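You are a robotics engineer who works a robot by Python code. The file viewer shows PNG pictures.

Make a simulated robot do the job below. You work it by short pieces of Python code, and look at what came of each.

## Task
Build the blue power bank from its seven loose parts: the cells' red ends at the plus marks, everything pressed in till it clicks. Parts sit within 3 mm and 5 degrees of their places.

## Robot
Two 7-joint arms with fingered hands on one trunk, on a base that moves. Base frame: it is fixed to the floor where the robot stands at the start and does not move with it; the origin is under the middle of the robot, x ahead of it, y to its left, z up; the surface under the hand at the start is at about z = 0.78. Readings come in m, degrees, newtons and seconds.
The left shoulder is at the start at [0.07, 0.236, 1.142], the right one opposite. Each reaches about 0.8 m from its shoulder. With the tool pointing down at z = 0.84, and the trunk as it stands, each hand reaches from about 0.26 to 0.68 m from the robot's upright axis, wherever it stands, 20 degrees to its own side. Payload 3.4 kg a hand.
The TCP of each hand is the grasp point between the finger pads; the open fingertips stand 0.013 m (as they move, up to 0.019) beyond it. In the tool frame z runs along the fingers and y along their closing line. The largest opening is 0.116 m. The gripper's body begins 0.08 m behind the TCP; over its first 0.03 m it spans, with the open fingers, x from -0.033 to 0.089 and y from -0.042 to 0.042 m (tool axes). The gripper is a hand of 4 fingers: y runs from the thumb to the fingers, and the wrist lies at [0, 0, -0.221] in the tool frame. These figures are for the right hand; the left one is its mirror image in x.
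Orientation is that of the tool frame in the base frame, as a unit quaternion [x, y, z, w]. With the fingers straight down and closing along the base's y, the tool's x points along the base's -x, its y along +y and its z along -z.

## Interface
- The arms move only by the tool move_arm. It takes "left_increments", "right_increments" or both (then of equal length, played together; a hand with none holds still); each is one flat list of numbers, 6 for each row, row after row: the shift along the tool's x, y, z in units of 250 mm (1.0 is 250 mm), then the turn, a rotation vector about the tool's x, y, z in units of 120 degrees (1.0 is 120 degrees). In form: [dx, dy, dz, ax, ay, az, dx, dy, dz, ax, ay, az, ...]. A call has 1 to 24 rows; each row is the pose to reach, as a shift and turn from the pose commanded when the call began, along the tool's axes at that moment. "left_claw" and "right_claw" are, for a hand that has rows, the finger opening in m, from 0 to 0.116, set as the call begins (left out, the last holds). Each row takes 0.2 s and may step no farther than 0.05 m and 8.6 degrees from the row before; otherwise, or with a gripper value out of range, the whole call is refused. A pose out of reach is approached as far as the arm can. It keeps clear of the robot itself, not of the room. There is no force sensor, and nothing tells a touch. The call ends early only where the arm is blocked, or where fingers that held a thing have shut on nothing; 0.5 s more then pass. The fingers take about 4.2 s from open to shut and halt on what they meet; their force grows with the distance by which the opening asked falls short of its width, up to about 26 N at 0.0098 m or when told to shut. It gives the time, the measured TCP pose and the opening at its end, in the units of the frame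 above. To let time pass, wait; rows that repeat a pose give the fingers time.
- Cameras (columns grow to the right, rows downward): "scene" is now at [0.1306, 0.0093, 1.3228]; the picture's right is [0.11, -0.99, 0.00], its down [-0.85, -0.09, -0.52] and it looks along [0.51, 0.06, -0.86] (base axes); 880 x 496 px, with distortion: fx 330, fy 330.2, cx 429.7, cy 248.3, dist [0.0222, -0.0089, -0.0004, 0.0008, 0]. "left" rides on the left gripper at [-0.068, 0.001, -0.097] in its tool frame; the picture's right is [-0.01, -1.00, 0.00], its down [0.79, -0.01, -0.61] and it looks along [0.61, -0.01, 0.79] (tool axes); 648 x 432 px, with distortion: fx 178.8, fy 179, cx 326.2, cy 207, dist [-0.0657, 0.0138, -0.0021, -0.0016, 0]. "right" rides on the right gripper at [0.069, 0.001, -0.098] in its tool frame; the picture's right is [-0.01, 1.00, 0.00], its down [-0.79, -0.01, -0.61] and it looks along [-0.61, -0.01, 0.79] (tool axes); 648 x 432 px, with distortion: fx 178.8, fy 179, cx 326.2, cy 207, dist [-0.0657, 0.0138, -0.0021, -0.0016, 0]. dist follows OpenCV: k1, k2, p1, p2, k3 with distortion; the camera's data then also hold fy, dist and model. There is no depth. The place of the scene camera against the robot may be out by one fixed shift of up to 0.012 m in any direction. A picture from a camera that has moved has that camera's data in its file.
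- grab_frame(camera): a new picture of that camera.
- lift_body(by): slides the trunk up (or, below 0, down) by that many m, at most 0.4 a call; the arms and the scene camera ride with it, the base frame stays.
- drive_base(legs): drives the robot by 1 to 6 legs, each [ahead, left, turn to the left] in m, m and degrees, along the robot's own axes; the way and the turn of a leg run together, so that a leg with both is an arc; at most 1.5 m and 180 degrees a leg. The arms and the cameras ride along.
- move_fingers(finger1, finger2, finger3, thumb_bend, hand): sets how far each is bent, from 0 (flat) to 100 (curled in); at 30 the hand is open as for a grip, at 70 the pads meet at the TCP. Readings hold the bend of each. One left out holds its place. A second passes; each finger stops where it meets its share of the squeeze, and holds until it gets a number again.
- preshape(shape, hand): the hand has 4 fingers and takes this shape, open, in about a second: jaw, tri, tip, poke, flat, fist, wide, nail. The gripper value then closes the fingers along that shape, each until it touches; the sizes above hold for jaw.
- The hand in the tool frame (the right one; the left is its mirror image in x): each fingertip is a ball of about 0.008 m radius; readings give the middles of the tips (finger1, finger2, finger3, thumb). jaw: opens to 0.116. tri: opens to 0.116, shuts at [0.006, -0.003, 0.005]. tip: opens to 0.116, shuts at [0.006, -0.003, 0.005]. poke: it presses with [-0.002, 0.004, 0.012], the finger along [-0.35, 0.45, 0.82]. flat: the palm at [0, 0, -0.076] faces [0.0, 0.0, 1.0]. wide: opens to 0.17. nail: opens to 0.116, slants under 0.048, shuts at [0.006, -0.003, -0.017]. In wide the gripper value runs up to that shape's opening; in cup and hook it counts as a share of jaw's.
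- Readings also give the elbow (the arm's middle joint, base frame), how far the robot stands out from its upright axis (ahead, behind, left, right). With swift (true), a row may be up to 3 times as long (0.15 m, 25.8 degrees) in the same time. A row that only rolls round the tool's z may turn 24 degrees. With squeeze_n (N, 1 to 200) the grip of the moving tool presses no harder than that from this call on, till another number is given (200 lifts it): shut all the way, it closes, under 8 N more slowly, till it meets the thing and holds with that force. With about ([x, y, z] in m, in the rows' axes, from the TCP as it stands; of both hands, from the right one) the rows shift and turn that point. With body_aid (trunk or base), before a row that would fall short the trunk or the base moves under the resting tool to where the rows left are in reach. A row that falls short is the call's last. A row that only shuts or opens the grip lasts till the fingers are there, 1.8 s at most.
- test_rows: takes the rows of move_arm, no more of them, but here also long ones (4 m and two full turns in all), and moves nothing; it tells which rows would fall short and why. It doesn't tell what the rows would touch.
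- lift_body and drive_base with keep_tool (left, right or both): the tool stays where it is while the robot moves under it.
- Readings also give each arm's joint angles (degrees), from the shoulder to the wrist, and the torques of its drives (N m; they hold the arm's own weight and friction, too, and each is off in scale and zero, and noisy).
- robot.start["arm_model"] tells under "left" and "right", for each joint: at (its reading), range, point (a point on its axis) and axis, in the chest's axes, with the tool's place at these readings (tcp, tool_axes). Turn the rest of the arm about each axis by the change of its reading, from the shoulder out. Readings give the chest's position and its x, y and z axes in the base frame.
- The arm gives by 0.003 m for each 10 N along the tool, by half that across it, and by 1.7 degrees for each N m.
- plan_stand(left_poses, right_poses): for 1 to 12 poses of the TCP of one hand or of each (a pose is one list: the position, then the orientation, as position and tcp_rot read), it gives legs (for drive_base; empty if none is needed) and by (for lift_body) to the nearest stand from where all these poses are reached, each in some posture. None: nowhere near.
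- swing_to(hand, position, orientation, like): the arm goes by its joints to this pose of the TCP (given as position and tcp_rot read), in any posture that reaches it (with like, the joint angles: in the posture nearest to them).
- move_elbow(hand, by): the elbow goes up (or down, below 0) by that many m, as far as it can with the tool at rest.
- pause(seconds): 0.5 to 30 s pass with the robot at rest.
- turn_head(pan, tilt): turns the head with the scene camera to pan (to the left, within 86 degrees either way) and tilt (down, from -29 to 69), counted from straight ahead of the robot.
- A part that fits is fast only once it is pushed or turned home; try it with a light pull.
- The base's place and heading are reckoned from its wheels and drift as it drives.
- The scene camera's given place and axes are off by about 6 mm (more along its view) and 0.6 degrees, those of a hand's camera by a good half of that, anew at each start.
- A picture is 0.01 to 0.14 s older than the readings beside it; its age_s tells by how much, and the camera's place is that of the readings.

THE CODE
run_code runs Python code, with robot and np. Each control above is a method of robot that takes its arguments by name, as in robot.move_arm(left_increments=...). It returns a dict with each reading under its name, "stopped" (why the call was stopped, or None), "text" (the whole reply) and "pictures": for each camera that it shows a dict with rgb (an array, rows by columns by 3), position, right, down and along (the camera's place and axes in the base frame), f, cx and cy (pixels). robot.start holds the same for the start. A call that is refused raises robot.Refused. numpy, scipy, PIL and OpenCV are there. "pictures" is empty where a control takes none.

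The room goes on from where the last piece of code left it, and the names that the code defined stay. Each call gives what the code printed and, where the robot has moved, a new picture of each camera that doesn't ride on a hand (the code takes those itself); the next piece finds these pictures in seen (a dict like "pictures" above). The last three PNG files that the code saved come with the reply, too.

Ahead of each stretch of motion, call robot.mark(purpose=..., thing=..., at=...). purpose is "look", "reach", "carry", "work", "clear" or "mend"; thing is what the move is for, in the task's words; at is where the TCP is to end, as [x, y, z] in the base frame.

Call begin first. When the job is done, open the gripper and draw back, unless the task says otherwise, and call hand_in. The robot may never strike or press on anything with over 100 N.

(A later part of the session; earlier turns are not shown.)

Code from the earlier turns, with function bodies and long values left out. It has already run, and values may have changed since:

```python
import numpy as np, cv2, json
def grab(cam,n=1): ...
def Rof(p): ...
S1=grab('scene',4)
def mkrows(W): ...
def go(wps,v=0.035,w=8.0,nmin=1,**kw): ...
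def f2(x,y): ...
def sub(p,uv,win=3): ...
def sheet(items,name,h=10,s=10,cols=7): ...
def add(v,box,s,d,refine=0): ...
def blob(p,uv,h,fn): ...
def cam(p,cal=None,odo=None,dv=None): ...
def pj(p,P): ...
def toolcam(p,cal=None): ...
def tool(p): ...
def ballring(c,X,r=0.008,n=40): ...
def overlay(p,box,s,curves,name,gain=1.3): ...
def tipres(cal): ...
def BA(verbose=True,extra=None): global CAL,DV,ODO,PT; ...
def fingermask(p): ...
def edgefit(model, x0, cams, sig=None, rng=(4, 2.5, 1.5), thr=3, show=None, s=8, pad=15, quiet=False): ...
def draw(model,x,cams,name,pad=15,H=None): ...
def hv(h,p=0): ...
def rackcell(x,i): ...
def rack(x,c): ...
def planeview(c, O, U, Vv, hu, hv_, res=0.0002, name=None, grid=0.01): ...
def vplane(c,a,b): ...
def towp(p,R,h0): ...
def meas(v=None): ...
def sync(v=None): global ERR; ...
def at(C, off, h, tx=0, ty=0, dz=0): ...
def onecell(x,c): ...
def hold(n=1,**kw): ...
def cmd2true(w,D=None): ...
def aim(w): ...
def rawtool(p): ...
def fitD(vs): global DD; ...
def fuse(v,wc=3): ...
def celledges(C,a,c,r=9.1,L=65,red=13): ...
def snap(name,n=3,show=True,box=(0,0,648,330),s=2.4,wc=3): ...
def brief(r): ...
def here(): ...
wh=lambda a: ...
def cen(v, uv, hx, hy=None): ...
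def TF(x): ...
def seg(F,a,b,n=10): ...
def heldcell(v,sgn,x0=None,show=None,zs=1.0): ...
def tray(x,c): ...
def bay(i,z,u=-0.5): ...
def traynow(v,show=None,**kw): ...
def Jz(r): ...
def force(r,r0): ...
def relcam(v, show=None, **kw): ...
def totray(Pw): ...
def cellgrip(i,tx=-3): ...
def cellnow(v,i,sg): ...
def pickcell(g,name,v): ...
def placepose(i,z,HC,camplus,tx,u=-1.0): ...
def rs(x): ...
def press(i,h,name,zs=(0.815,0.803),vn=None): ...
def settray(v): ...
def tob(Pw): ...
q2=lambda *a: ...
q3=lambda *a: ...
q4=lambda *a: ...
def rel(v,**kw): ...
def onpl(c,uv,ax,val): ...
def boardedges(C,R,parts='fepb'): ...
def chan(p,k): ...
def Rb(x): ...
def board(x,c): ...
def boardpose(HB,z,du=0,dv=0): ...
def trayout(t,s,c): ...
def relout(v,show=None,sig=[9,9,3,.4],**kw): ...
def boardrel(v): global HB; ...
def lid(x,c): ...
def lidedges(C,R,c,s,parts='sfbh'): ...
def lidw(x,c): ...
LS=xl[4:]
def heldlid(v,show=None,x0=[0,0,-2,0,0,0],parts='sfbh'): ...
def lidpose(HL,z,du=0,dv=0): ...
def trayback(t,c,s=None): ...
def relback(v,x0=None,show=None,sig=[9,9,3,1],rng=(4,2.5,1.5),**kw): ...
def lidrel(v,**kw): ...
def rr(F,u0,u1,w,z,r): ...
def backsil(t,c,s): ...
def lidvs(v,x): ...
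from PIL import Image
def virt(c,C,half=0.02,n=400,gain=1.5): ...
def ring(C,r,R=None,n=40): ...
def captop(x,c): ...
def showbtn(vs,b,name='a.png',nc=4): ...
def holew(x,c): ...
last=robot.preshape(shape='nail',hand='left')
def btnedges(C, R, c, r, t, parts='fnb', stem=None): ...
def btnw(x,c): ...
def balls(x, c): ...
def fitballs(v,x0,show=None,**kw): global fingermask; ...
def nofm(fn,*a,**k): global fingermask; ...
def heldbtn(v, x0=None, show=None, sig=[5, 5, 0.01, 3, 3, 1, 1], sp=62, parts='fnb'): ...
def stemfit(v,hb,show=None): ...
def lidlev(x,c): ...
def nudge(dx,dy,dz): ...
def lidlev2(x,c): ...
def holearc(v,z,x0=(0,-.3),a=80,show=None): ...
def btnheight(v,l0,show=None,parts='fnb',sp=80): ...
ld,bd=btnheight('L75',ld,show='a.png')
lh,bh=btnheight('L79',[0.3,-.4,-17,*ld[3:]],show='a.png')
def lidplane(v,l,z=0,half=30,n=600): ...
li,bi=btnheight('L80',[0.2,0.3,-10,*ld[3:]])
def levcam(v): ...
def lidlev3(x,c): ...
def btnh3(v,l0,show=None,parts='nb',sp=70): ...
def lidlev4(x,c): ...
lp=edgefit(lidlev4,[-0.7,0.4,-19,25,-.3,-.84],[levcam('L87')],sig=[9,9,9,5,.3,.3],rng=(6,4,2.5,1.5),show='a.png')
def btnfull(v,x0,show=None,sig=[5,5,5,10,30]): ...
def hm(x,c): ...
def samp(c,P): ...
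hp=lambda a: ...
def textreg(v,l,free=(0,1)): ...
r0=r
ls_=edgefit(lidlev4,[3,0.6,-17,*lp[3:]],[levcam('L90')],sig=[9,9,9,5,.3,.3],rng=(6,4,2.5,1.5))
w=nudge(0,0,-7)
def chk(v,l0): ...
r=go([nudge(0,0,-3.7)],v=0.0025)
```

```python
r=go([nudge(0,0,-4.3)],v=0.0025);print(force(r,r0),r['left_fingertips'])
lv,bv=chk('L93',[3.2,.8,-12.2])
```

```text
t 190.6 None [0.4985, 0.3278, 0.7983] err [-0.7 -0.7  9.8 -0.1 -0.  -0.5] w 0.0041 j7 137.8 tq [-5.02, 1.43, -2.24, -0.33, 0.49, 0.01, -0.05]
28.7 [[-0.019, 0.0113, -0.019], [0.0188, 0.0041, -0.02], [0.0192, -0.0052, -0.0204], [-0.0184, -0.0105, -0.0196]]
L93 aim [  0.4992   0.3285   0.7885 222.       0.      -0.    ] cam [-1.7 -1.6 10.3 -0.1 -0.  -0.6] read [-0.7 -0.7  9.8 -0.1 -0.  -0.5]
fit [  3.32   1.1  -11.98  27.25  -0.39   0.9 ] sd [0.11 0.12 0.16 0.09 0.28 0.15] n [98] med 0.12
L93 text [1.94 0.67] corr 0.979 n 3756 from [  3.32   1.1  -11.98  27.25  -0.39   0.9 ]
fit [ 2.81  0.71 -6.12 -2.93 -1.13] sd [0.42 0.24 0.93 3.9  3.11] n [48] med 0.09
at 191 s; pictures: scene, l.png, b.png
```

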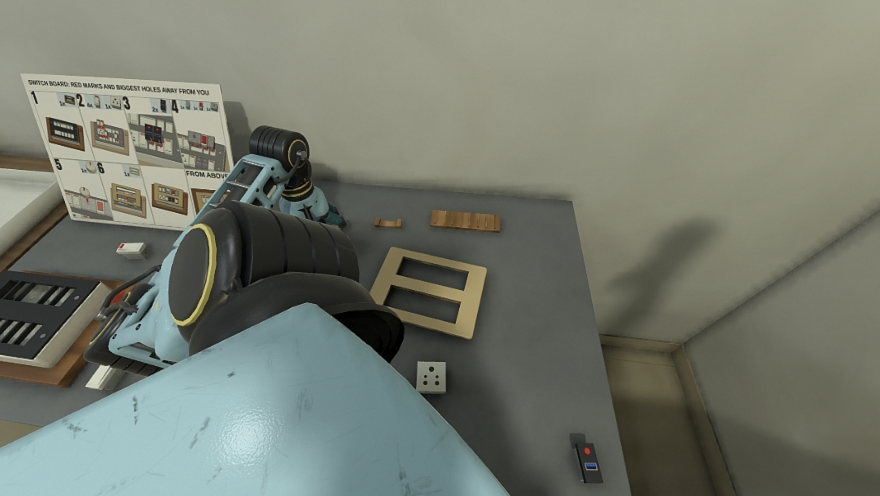

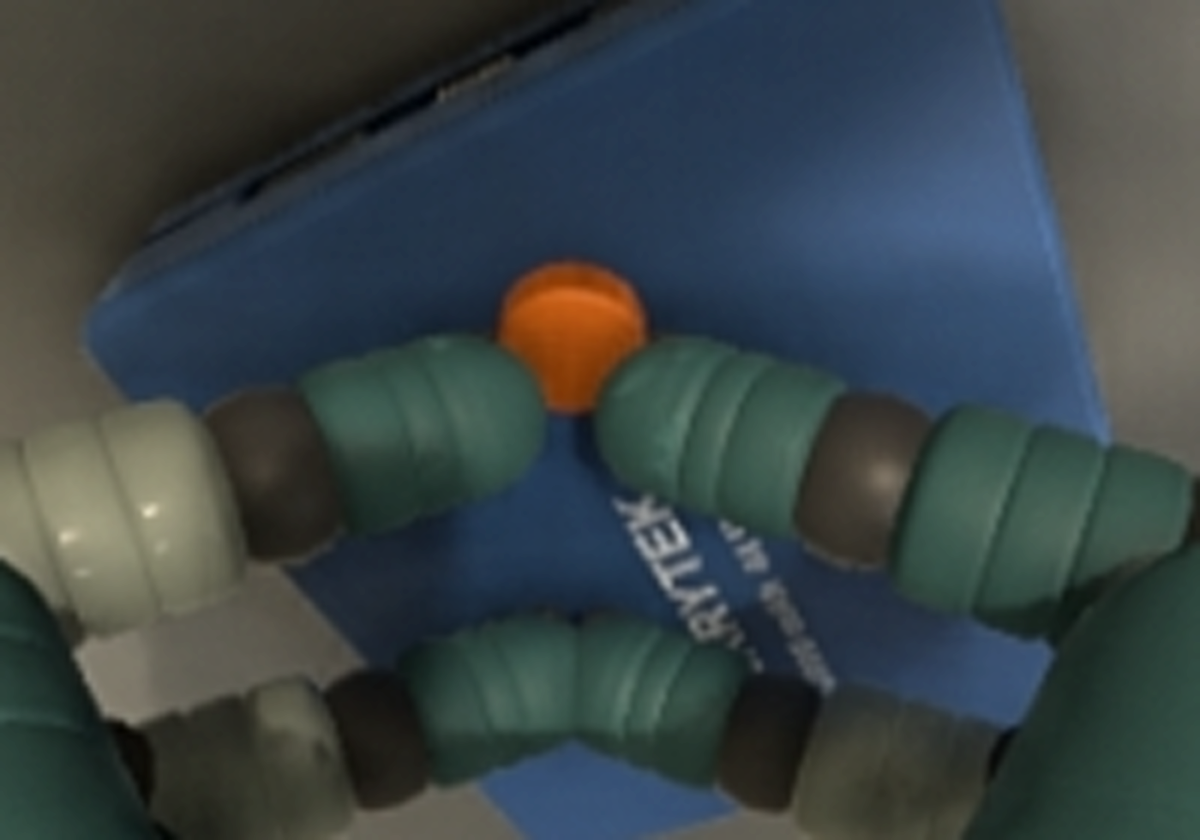

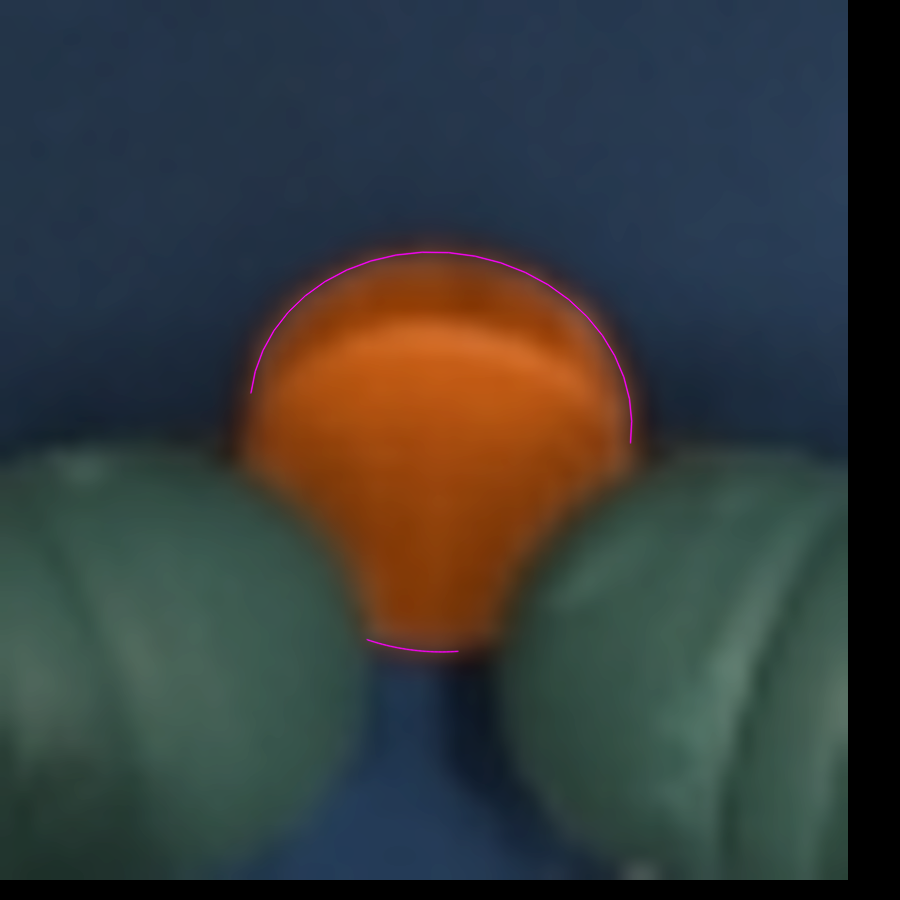

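```python
r=go([nudge(0,-0.1,14.3)],v=0.004);print(force(r,r0),r['left_fingertips'])
snap('L94',box=(226,130,426,270),s=6,wc=0)
kw=dict(ls=((LS[0]-5,LS[0]-10),(2,-18),(-LS[0]+12,-LS[0]+5)),bs=((42,28),(-25,-33)))
for v in ('L88','L91','L94'):
    l=edgefit(lidlev4,[3.2,1,-14.5 if v!='L88' else -20.5,*lp[3:]],[dict(levcam(v),**kw)],sig=[9,9,9,5,3,3],rng=(6,4,2.5,1.5))
    textreg(v,l)
    b=btnfull(v,[3.4,0.4,-7.7,0,0],show='b.png')
```

```text
t 192.1 None [0.5007, 0.3284, 0.8009] err [ 1.6 -0.2 -1.9 -0.1  0.2 -0.2] w 0.0027 j7 138.3 tq [-3.66, 10.37, 5.97, 2.43, 0.14, 0.16, -0.02]
-1.7 [[-0.019, 0.0107, -0.0181], [0.0188, 0.0041, -0.02], [0.0192, -0.0052, -0.0204], [-0.0194, -0.0097, -0.017]]
L94 aim [  0.4991   0.3286   0.8028 222.       0.      -0.    ] cam [ 0.8 -0.7 -1.  -0.1 -0.  -0.2] read [ 1.6 -0.2 -1.9 -0.1  0.2 -0.2]
fit [  2.6    1.48 -20.54  27.28  -0.25   0.58] sd [0.13 0.11 0.13 0.09 0.17 0.15] n [117] med 0.11
L88 text [1.41 1.16] corr 0.942 n 6978 from [  2.6    1.48 -20.54  27.28  -0.25   0.58]
fit [ 3.3   0.45 -6.47 -0.89 -7.02] sd [0.43 0.17 0.92 2.93 2.18] n [48] med 0.01
fit [  3.16   0.64 -13.82  27.25   0.28   0.85] sd [0.14 0.14 0.17 0.1  0.31 0.18] n [104] med 0.11
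L91 text [1.68 0.51] corr 0.939 n 6899 from [  3.16   0.64 -13.82  27.25   0.28   0.85]
fit [ 3.09  0.47 -6.84 -1.17 -5.38] sd [0.42 0.19 0.92 3.16 2.4 ] n [48] med 0.01
fit [  3.58   1.09 -13.31  27.35   0.32  -0.45] sd [0.1  0.12 0.16 0.09 0.26 0.16] n [108] med 0.15
L94 text [2.05 0.68] corr 0.933 n 6165 from [  3.58   1.09 -13.31  27.35   0.32  -0.45]
fit [ 3.2   0.41 -6.43 -0.87 -4.81] sd [0.43 0.2  0.94 3.36 2.55] n [48] med 0.1
at 192 s; pictures: scene, l.png, b.png
```

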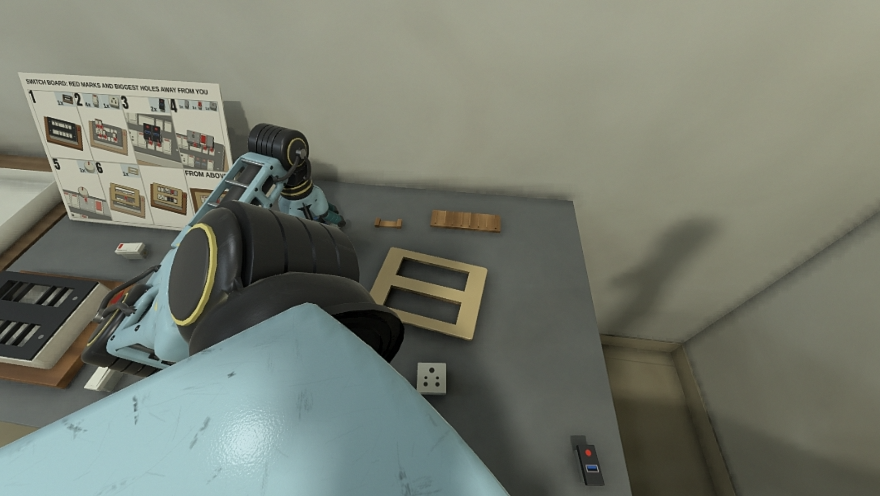

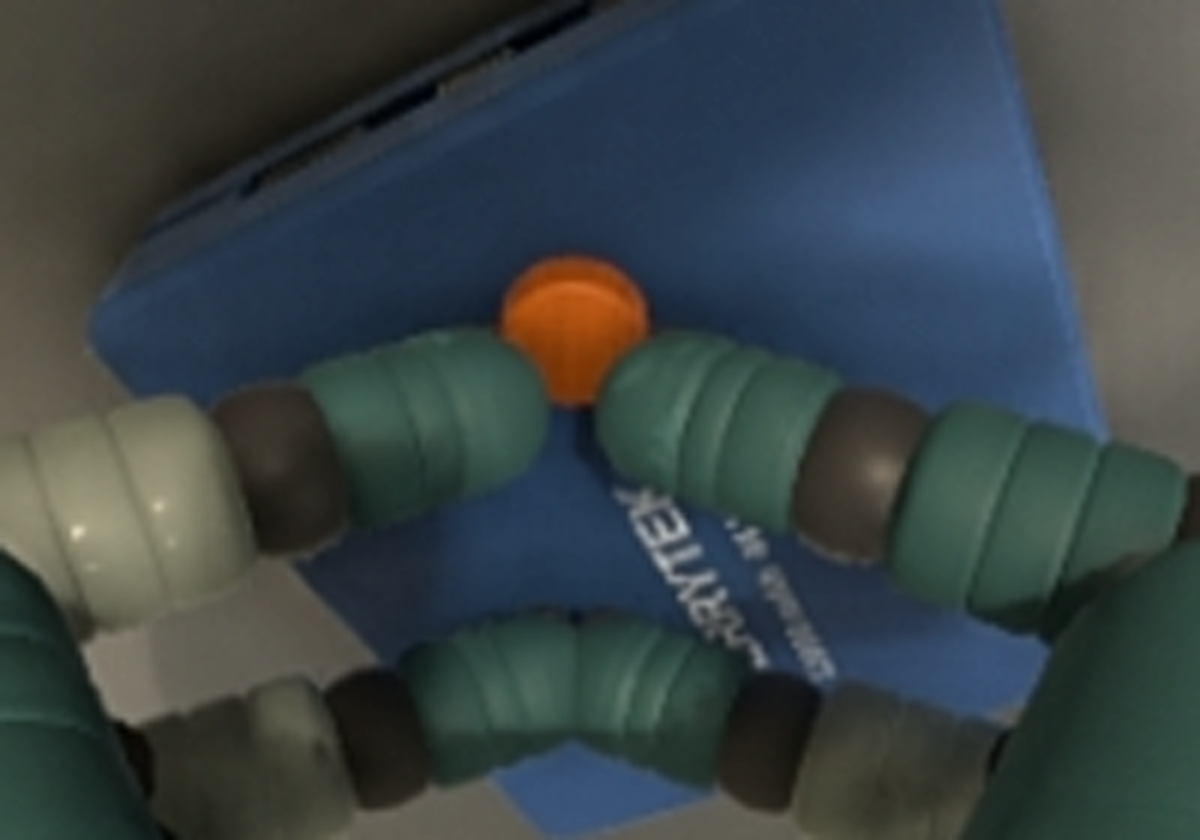

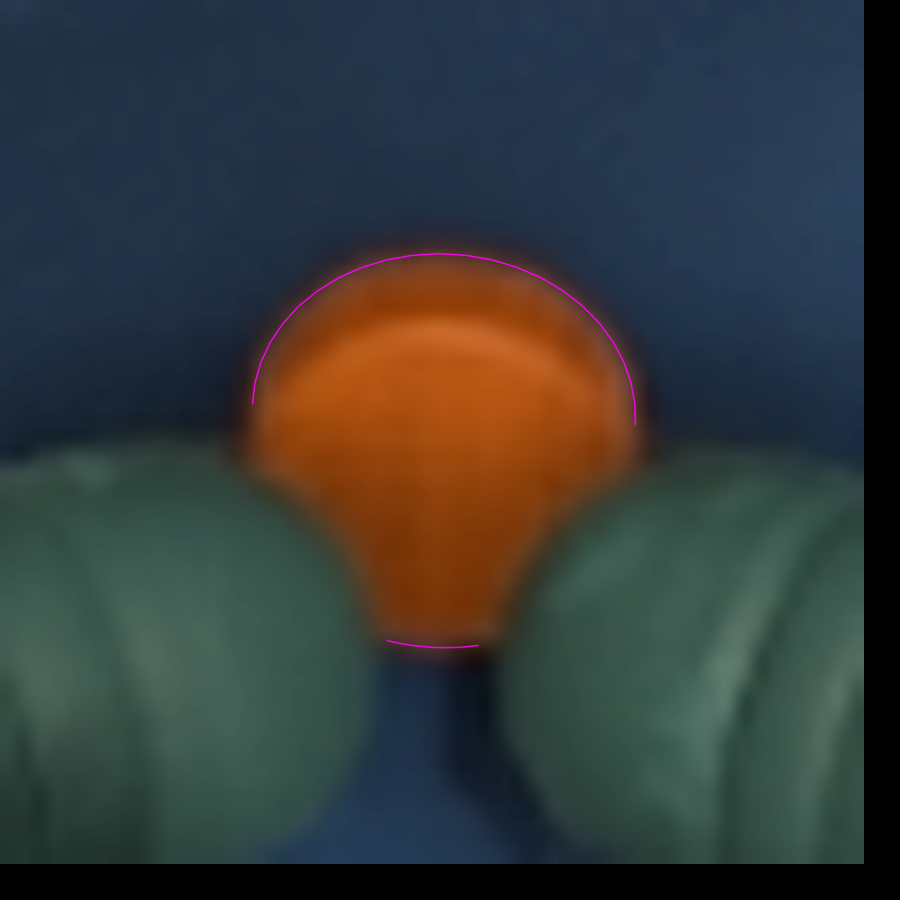

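```python
r=go([nudge(0,0.1,-2.5)],v=0.002,nmin=2);print(force(r,r0))
robot.mark(purpose='clear',thing='button',at=[0.46,0.27,0.95])
r=hold(1,left_claw=0.03);print(force(r,r0),r['left_fingertips'])
snap('L95',box=(226,110,426,270),s=6,wc=0)
lw_=edgefit(lidlev4,[3.2,1,-13.5,*lp[3:]],[dict(levcam('L95'),**kw)],sig=[9,9,9,5,3,3],rng=(6,4,2.5,1.5))
textreg('L95',lw_)
bw=btnfull('L95',[3.4,0.4,-7.7,0,0],show='b.png')
heldbtn('L95',x0=[2.6,.6,-8,0,0,7.35,4.77],sig=[5,5,5,10,10,.02,.02],sp=85,show='a.png');
```

```text
t 192.7 None [0.4987, 0.3269, 0.7996] err [-0.5 -1.6 -0.7 -0.1  0.2 -0.2] w 0.0027 j7 138.3 tq [-3.43, 9.13, 5.73, 2.13, -0.01, 0.05, -0.02]
0.8
t 193.9 None [0.4986, 0.327, 0.7997] err [-0.6 -1.5 -0.6 -0.1  0.1 -0.2] w 0.0297 j7 138.3 tq [-3.7, 9.41, 5.64, 2.04, 0.0, 0.04, 0.01]
0.8 [[-0.0196, 0.0231, -0.0172], [0.0191, 0.0224, -0.0173], [0.0194, -0.0218, -0.019], [-0.0196, -0.0235, -0.0179]]
L95 aim [  0.4992   0.3285   0.8003 222.       0.      -0.    ] cam [ 1.1 -1.8  0.4 -0.1  0.  -0.3] read [-0.6 -1.5 -0.6 -0.1  0.1 -0.2]
fit [  3.4    1.04 -13.37  27.44  -0.38   0.5 ] sd [0.1  0.1  0.13 0.09 0.18 0.14] n [97] med 0.13
L95 text [1.93 0.48] corr 0.973 n 10971 from [  3.4    1.04 -13.37  27.44  -0.38   0.5 ]
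fit [ 3.45  0.3  -6.79 -0.57  2.23] sd [1.12 0.31 2.04 4.55 4.17] n [47] med 0.08
fit [ 2.95  0.31 -7.39 -0.27 -0.94  7.35  4.77] sd [0.33 0.08 0.58 1.5  1.   0.02 0.02] n [63] med 0.09
at 194 s; pictures: scene, l.png, b.png, a.png
```

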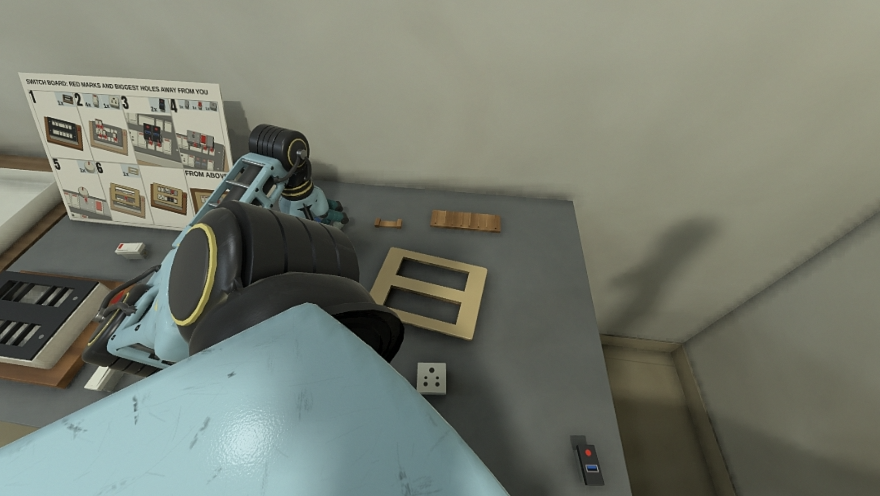

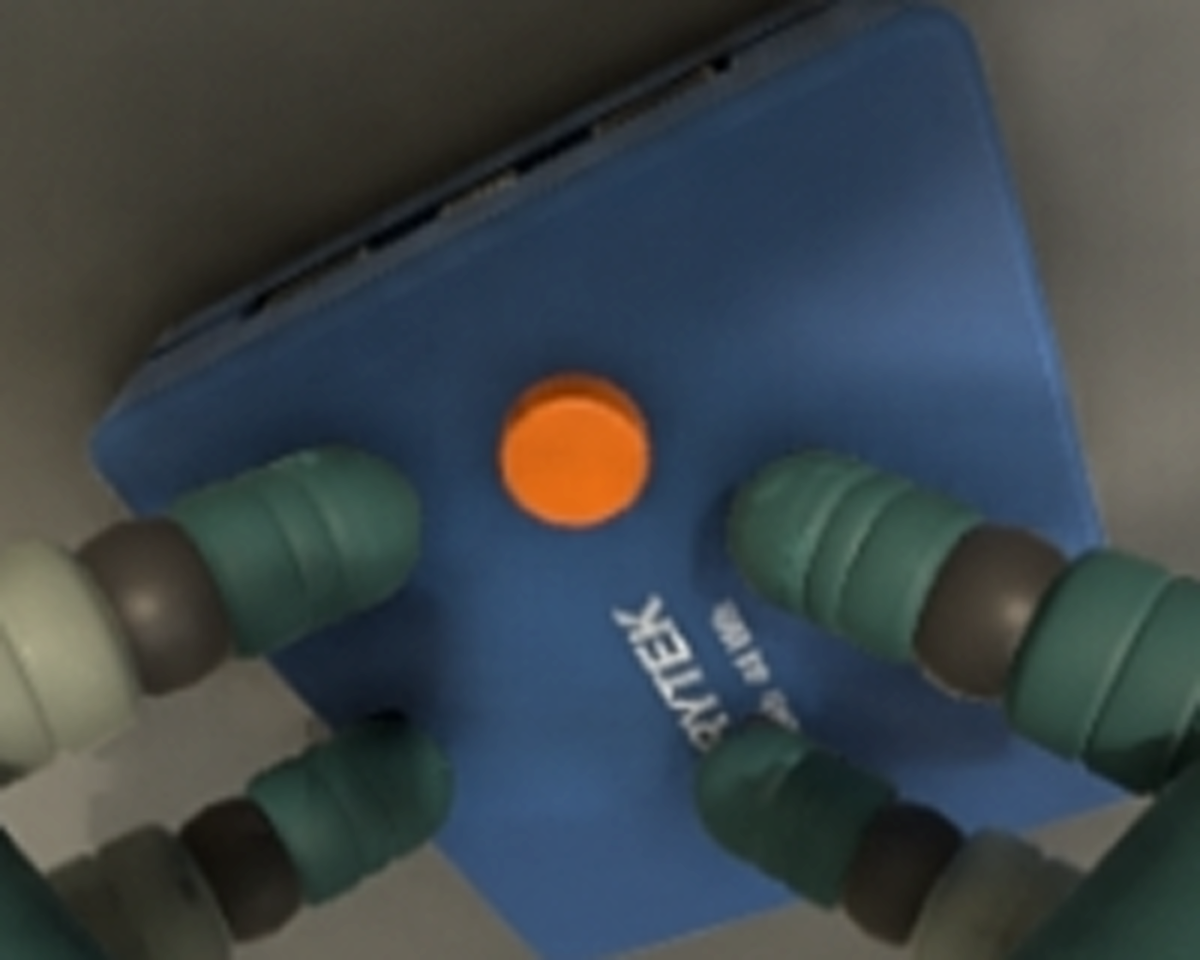

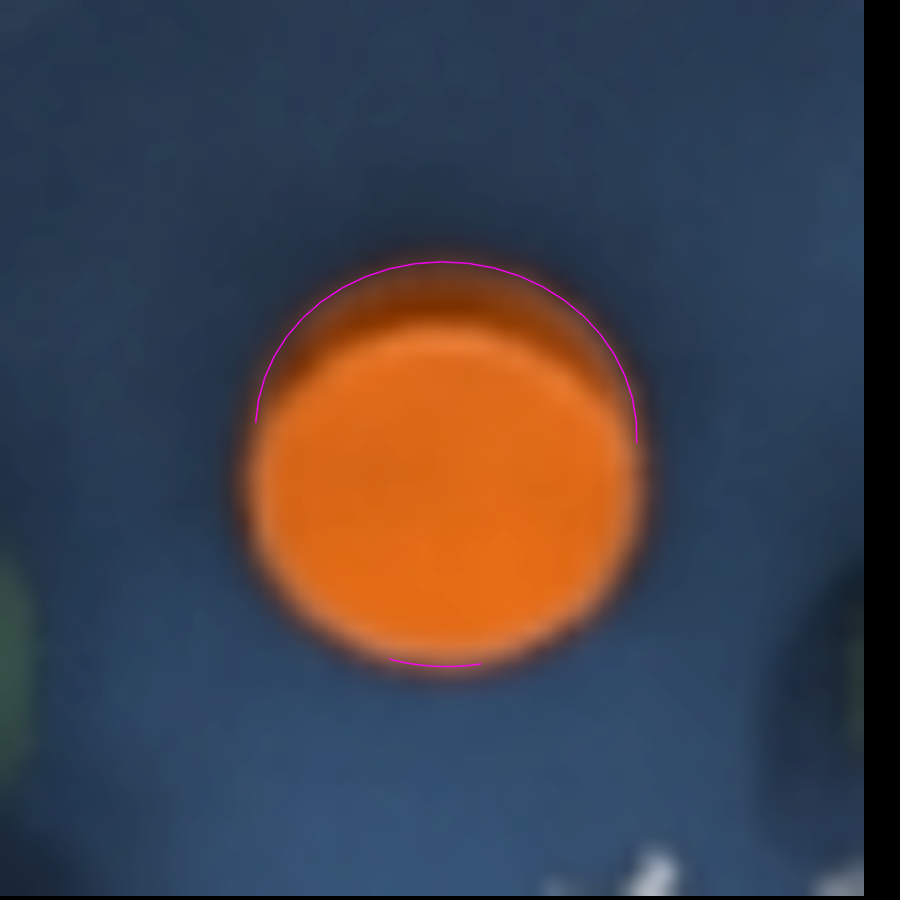

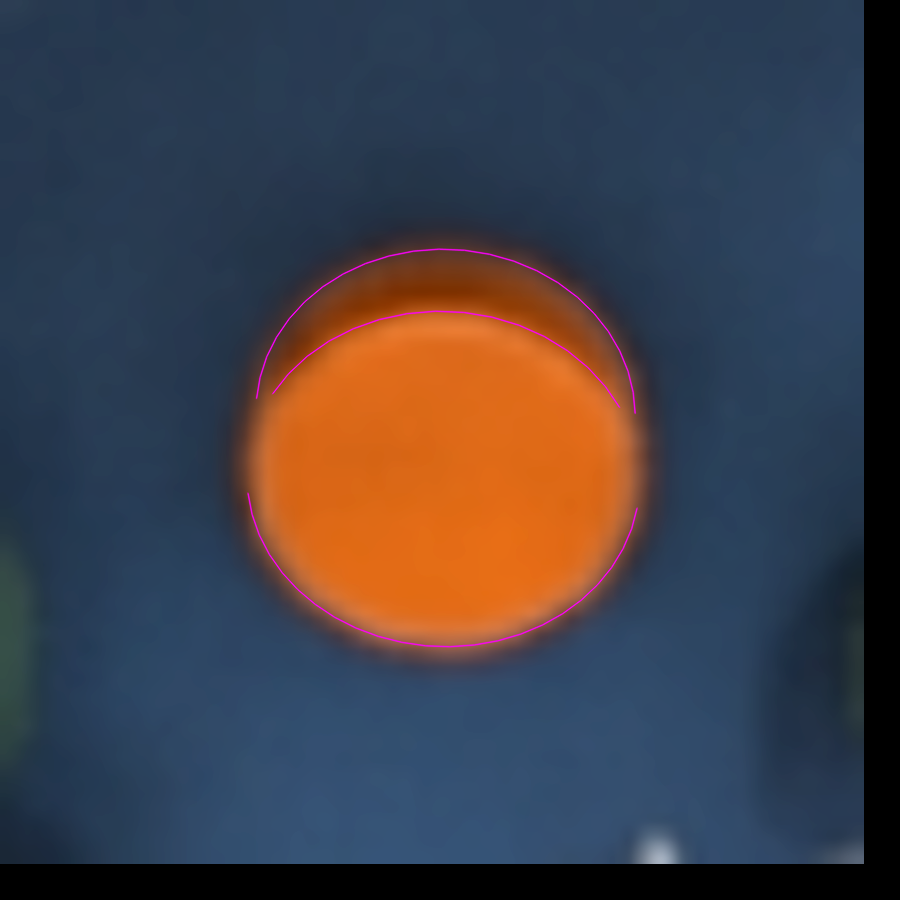

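```python
wA=nudge(0,0,14);wB=nudge(65,0,32);wC=nudge(85,0,150)
robot.mark(purpose='clear',thing='power bank',at=list(map(float,cmd2true(wC)[0])))
print(robot.test_rows(left_increments=mkrows([wA,wB,wC]))['text'])
r=go([wA,wB],v=0.02)
snap('L96',box=(206,140,446,290),s=6)
```

```text
every row is in reach
left fingertips at the last pose, as now bent (base frame): [[0.437, 0.241, 0.967], [0.465, 0.268, 0.967], [0.435, 0.3, 0.968], [0.406, 0.276, 0.968]]
t 195.6 None [0.4506, 0.2856, 0.8319] err [-0.2  0.6 -0.4 -0.1  0.2 -0.2] w 0.0304 j7 145.1 tq [-5.25, 6.31, 5.11, 2.27, 0.09, 0.11, 0.03]
L96 aim [  0.4508   0.285    0.8323 222.       0.      -0.    ] cam [ 0.1 -0.8 -0.7 -0.1  0.  -0.1] read [-0.2  0.6 -0.4 -0.1  0.2 -0.2]
at 196 s; pictures: scene, l.png
```

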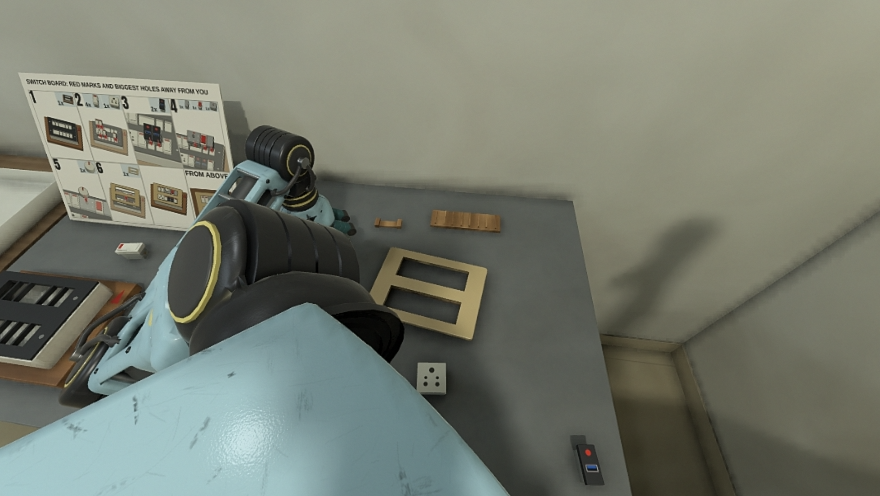

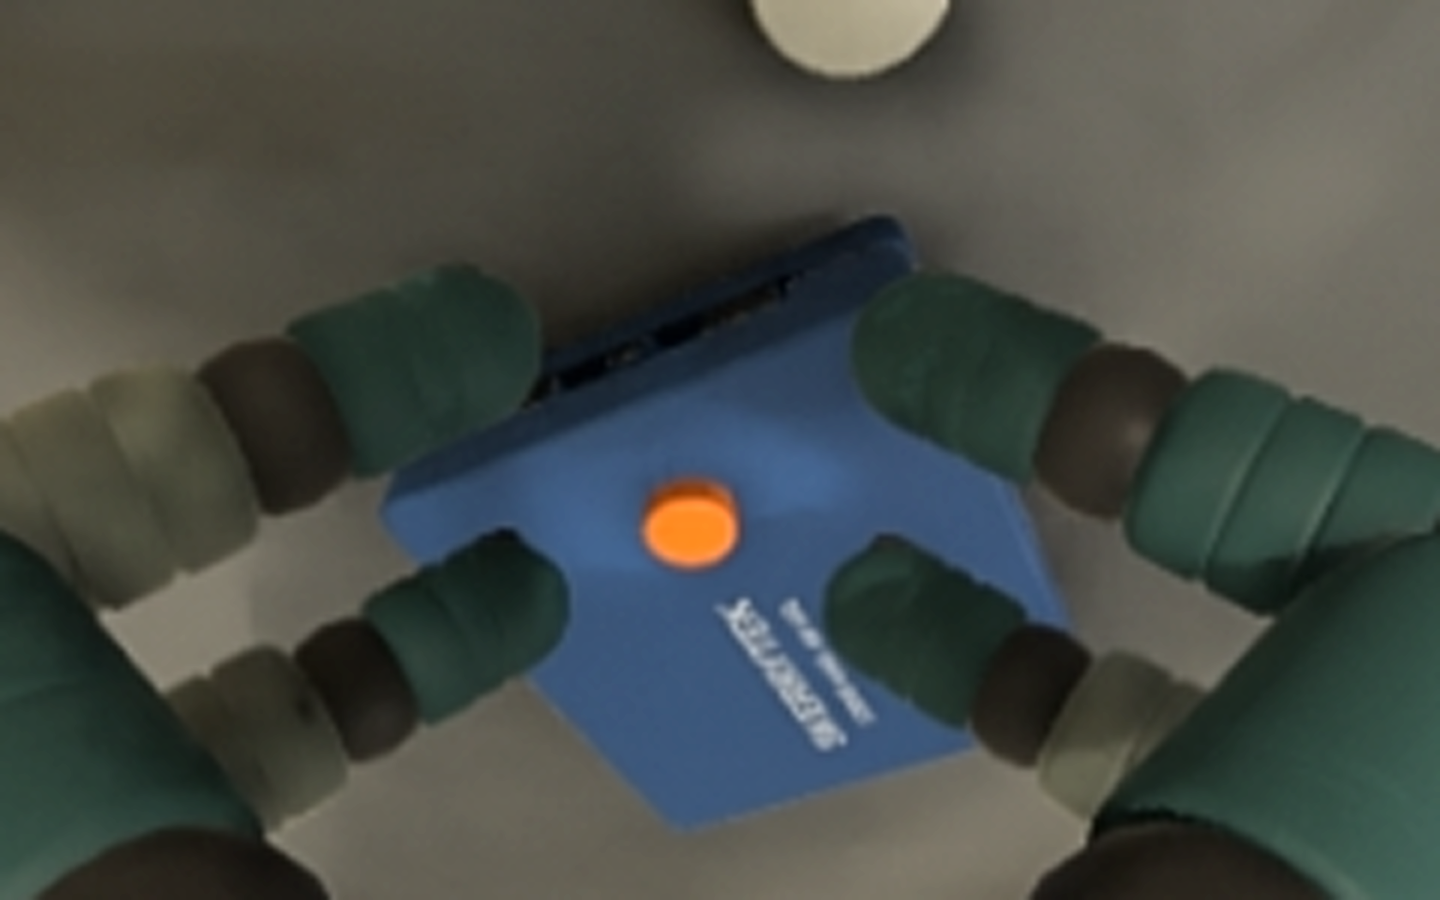

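```python
for v,l in (('L75',ld),('L79',lh),('L80',li),('L95',lw_),('L96',[2-65,0.5,-45.3,*lw_[3:]])):
    x_,_=textreg(v,l)
    b=heldbtn(v,x0=[x_[0]+0.65,x_[1],l[2]+5.5,0,0,7.35,4.77],sig=[.01,3,3,1,.3,.05,.05],sp=80)
    print('>>',v,'cap top over lid',round(b[2]-l[2],2),'side',round(b[1]-x_[1],2))
print(last['left_elbow'])
r=go([wC],v=0.02,left_claw=0.116)
snap('L97')
S9=grab('scene',2)
Image.fromarray(np.vstack([S1['rgb'],S9['rgb']])).save('a.png')
```

```text
L75 text [-0.09 -0.24] corr 0.826 n 5634 from [ 0.25 -0.57 -9.38 30.32 -0.29 -0.86]
fit [ 0.56 -0.4  -3.23  0.12  0.25  7.32  4.73] sd [0.01 0.08 0.06 0.68 0.29 0.04 0.05] n [64] med 0.18
>> L75 cap top over lid 6.14 side -0.16
L79 text [-0.68  0.57] corr 0.932 n 3434 from [  0.19   0.56 -17.54  30.34  -0.3   -0.83]
fit [ -0.03   0.2  -11.38   0.05   0.18   7.35   4.74] sd [0.01 0.07 0.06 0.69 0.29 0.04 0.05] n [64] med 0.1
>> L79 cap top over lid 6.16 side -0.37
L80 text [ 0.35 -0.28] corr 0.84 n 5260 from [  0.81  -0.67 -10.17  30.39  -0.28  -0.85]
fit [ 1.   -0.81 -3.76  0.28  0.14  7.3   4.72] sd [0.01 0.08 0.06 0.7  0.29 0.04 0.05] n [62] med 0.18
>> L80 cap top over lid 6.41 side -0.53
L95 text [1.93 0.48] corr 0.973 n 10971 from [  3.4    1.04 -13.37  27.44  -0.38   0.5 ]
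fit [ 2.58  0.29 -8.05  0.06 -0.05  7.37  4.79] sd [0.01 0.06 0.09 0.84 0.29 0.03 0.05] n [63] med 0.09
>> L95 cap top over lid 5.32 side -0.19
L96 text [-63.94   1.57] corr 0.868 n 13708 from [-63.     0.5  -45.3   27.44  -0.38   0.5 ]
fit [-63.29   1.4  -40.1    0.29   0.1    7.38   4.78] sd [0.01 0.1  0.1  0.85 0.29 0.04 0.05] n [59] med 0.1
>> L96 cap top over lid 5.2 side -0.17
[0.1612, 0.3292, 0.9684]
t 197.8 None [0.4358, 0.2709, 0.9506] err [-0.2 -0.7  0.3 -0.1  0.1 -0.2] w 0.1163 j7 160.2 tq [-4.94, 5.74, 5.46, 0.29, 0.05, 0.1, -0.03]
L97 aim [  0.436    0.2716   0.9503 222.       0.      -0.    ] cam [ 0.2 -0.8  0.4 -0.   0.  -0.2] read [-0.2 -0.7  0.3 -0.1  0.1 -0.2]
at 198 s; pictures: scene, l.png, a.png
```

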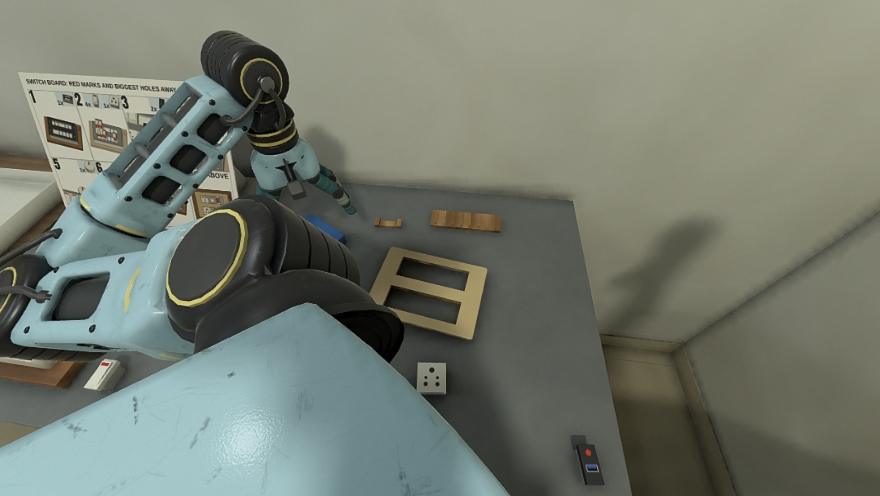

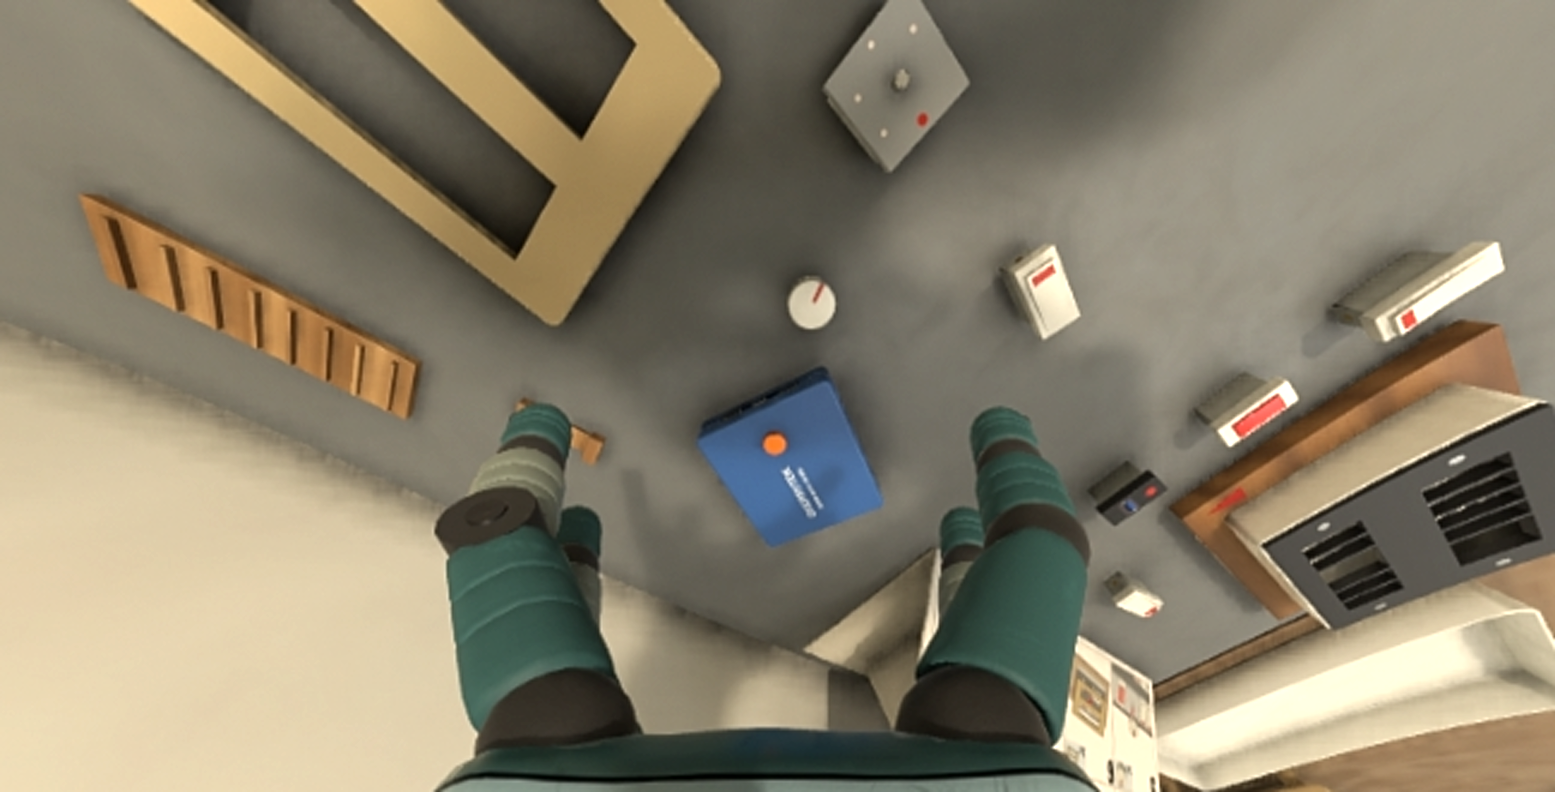

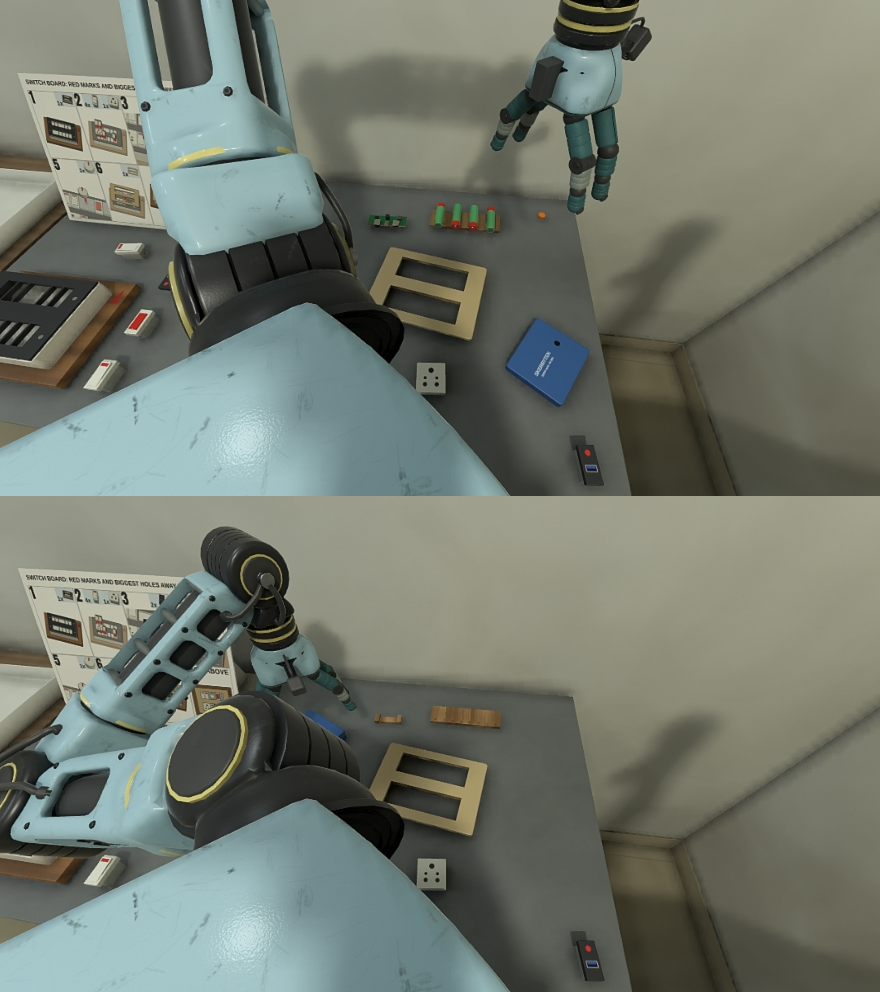

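Request:
hand_in()

```text
Handed in.
```

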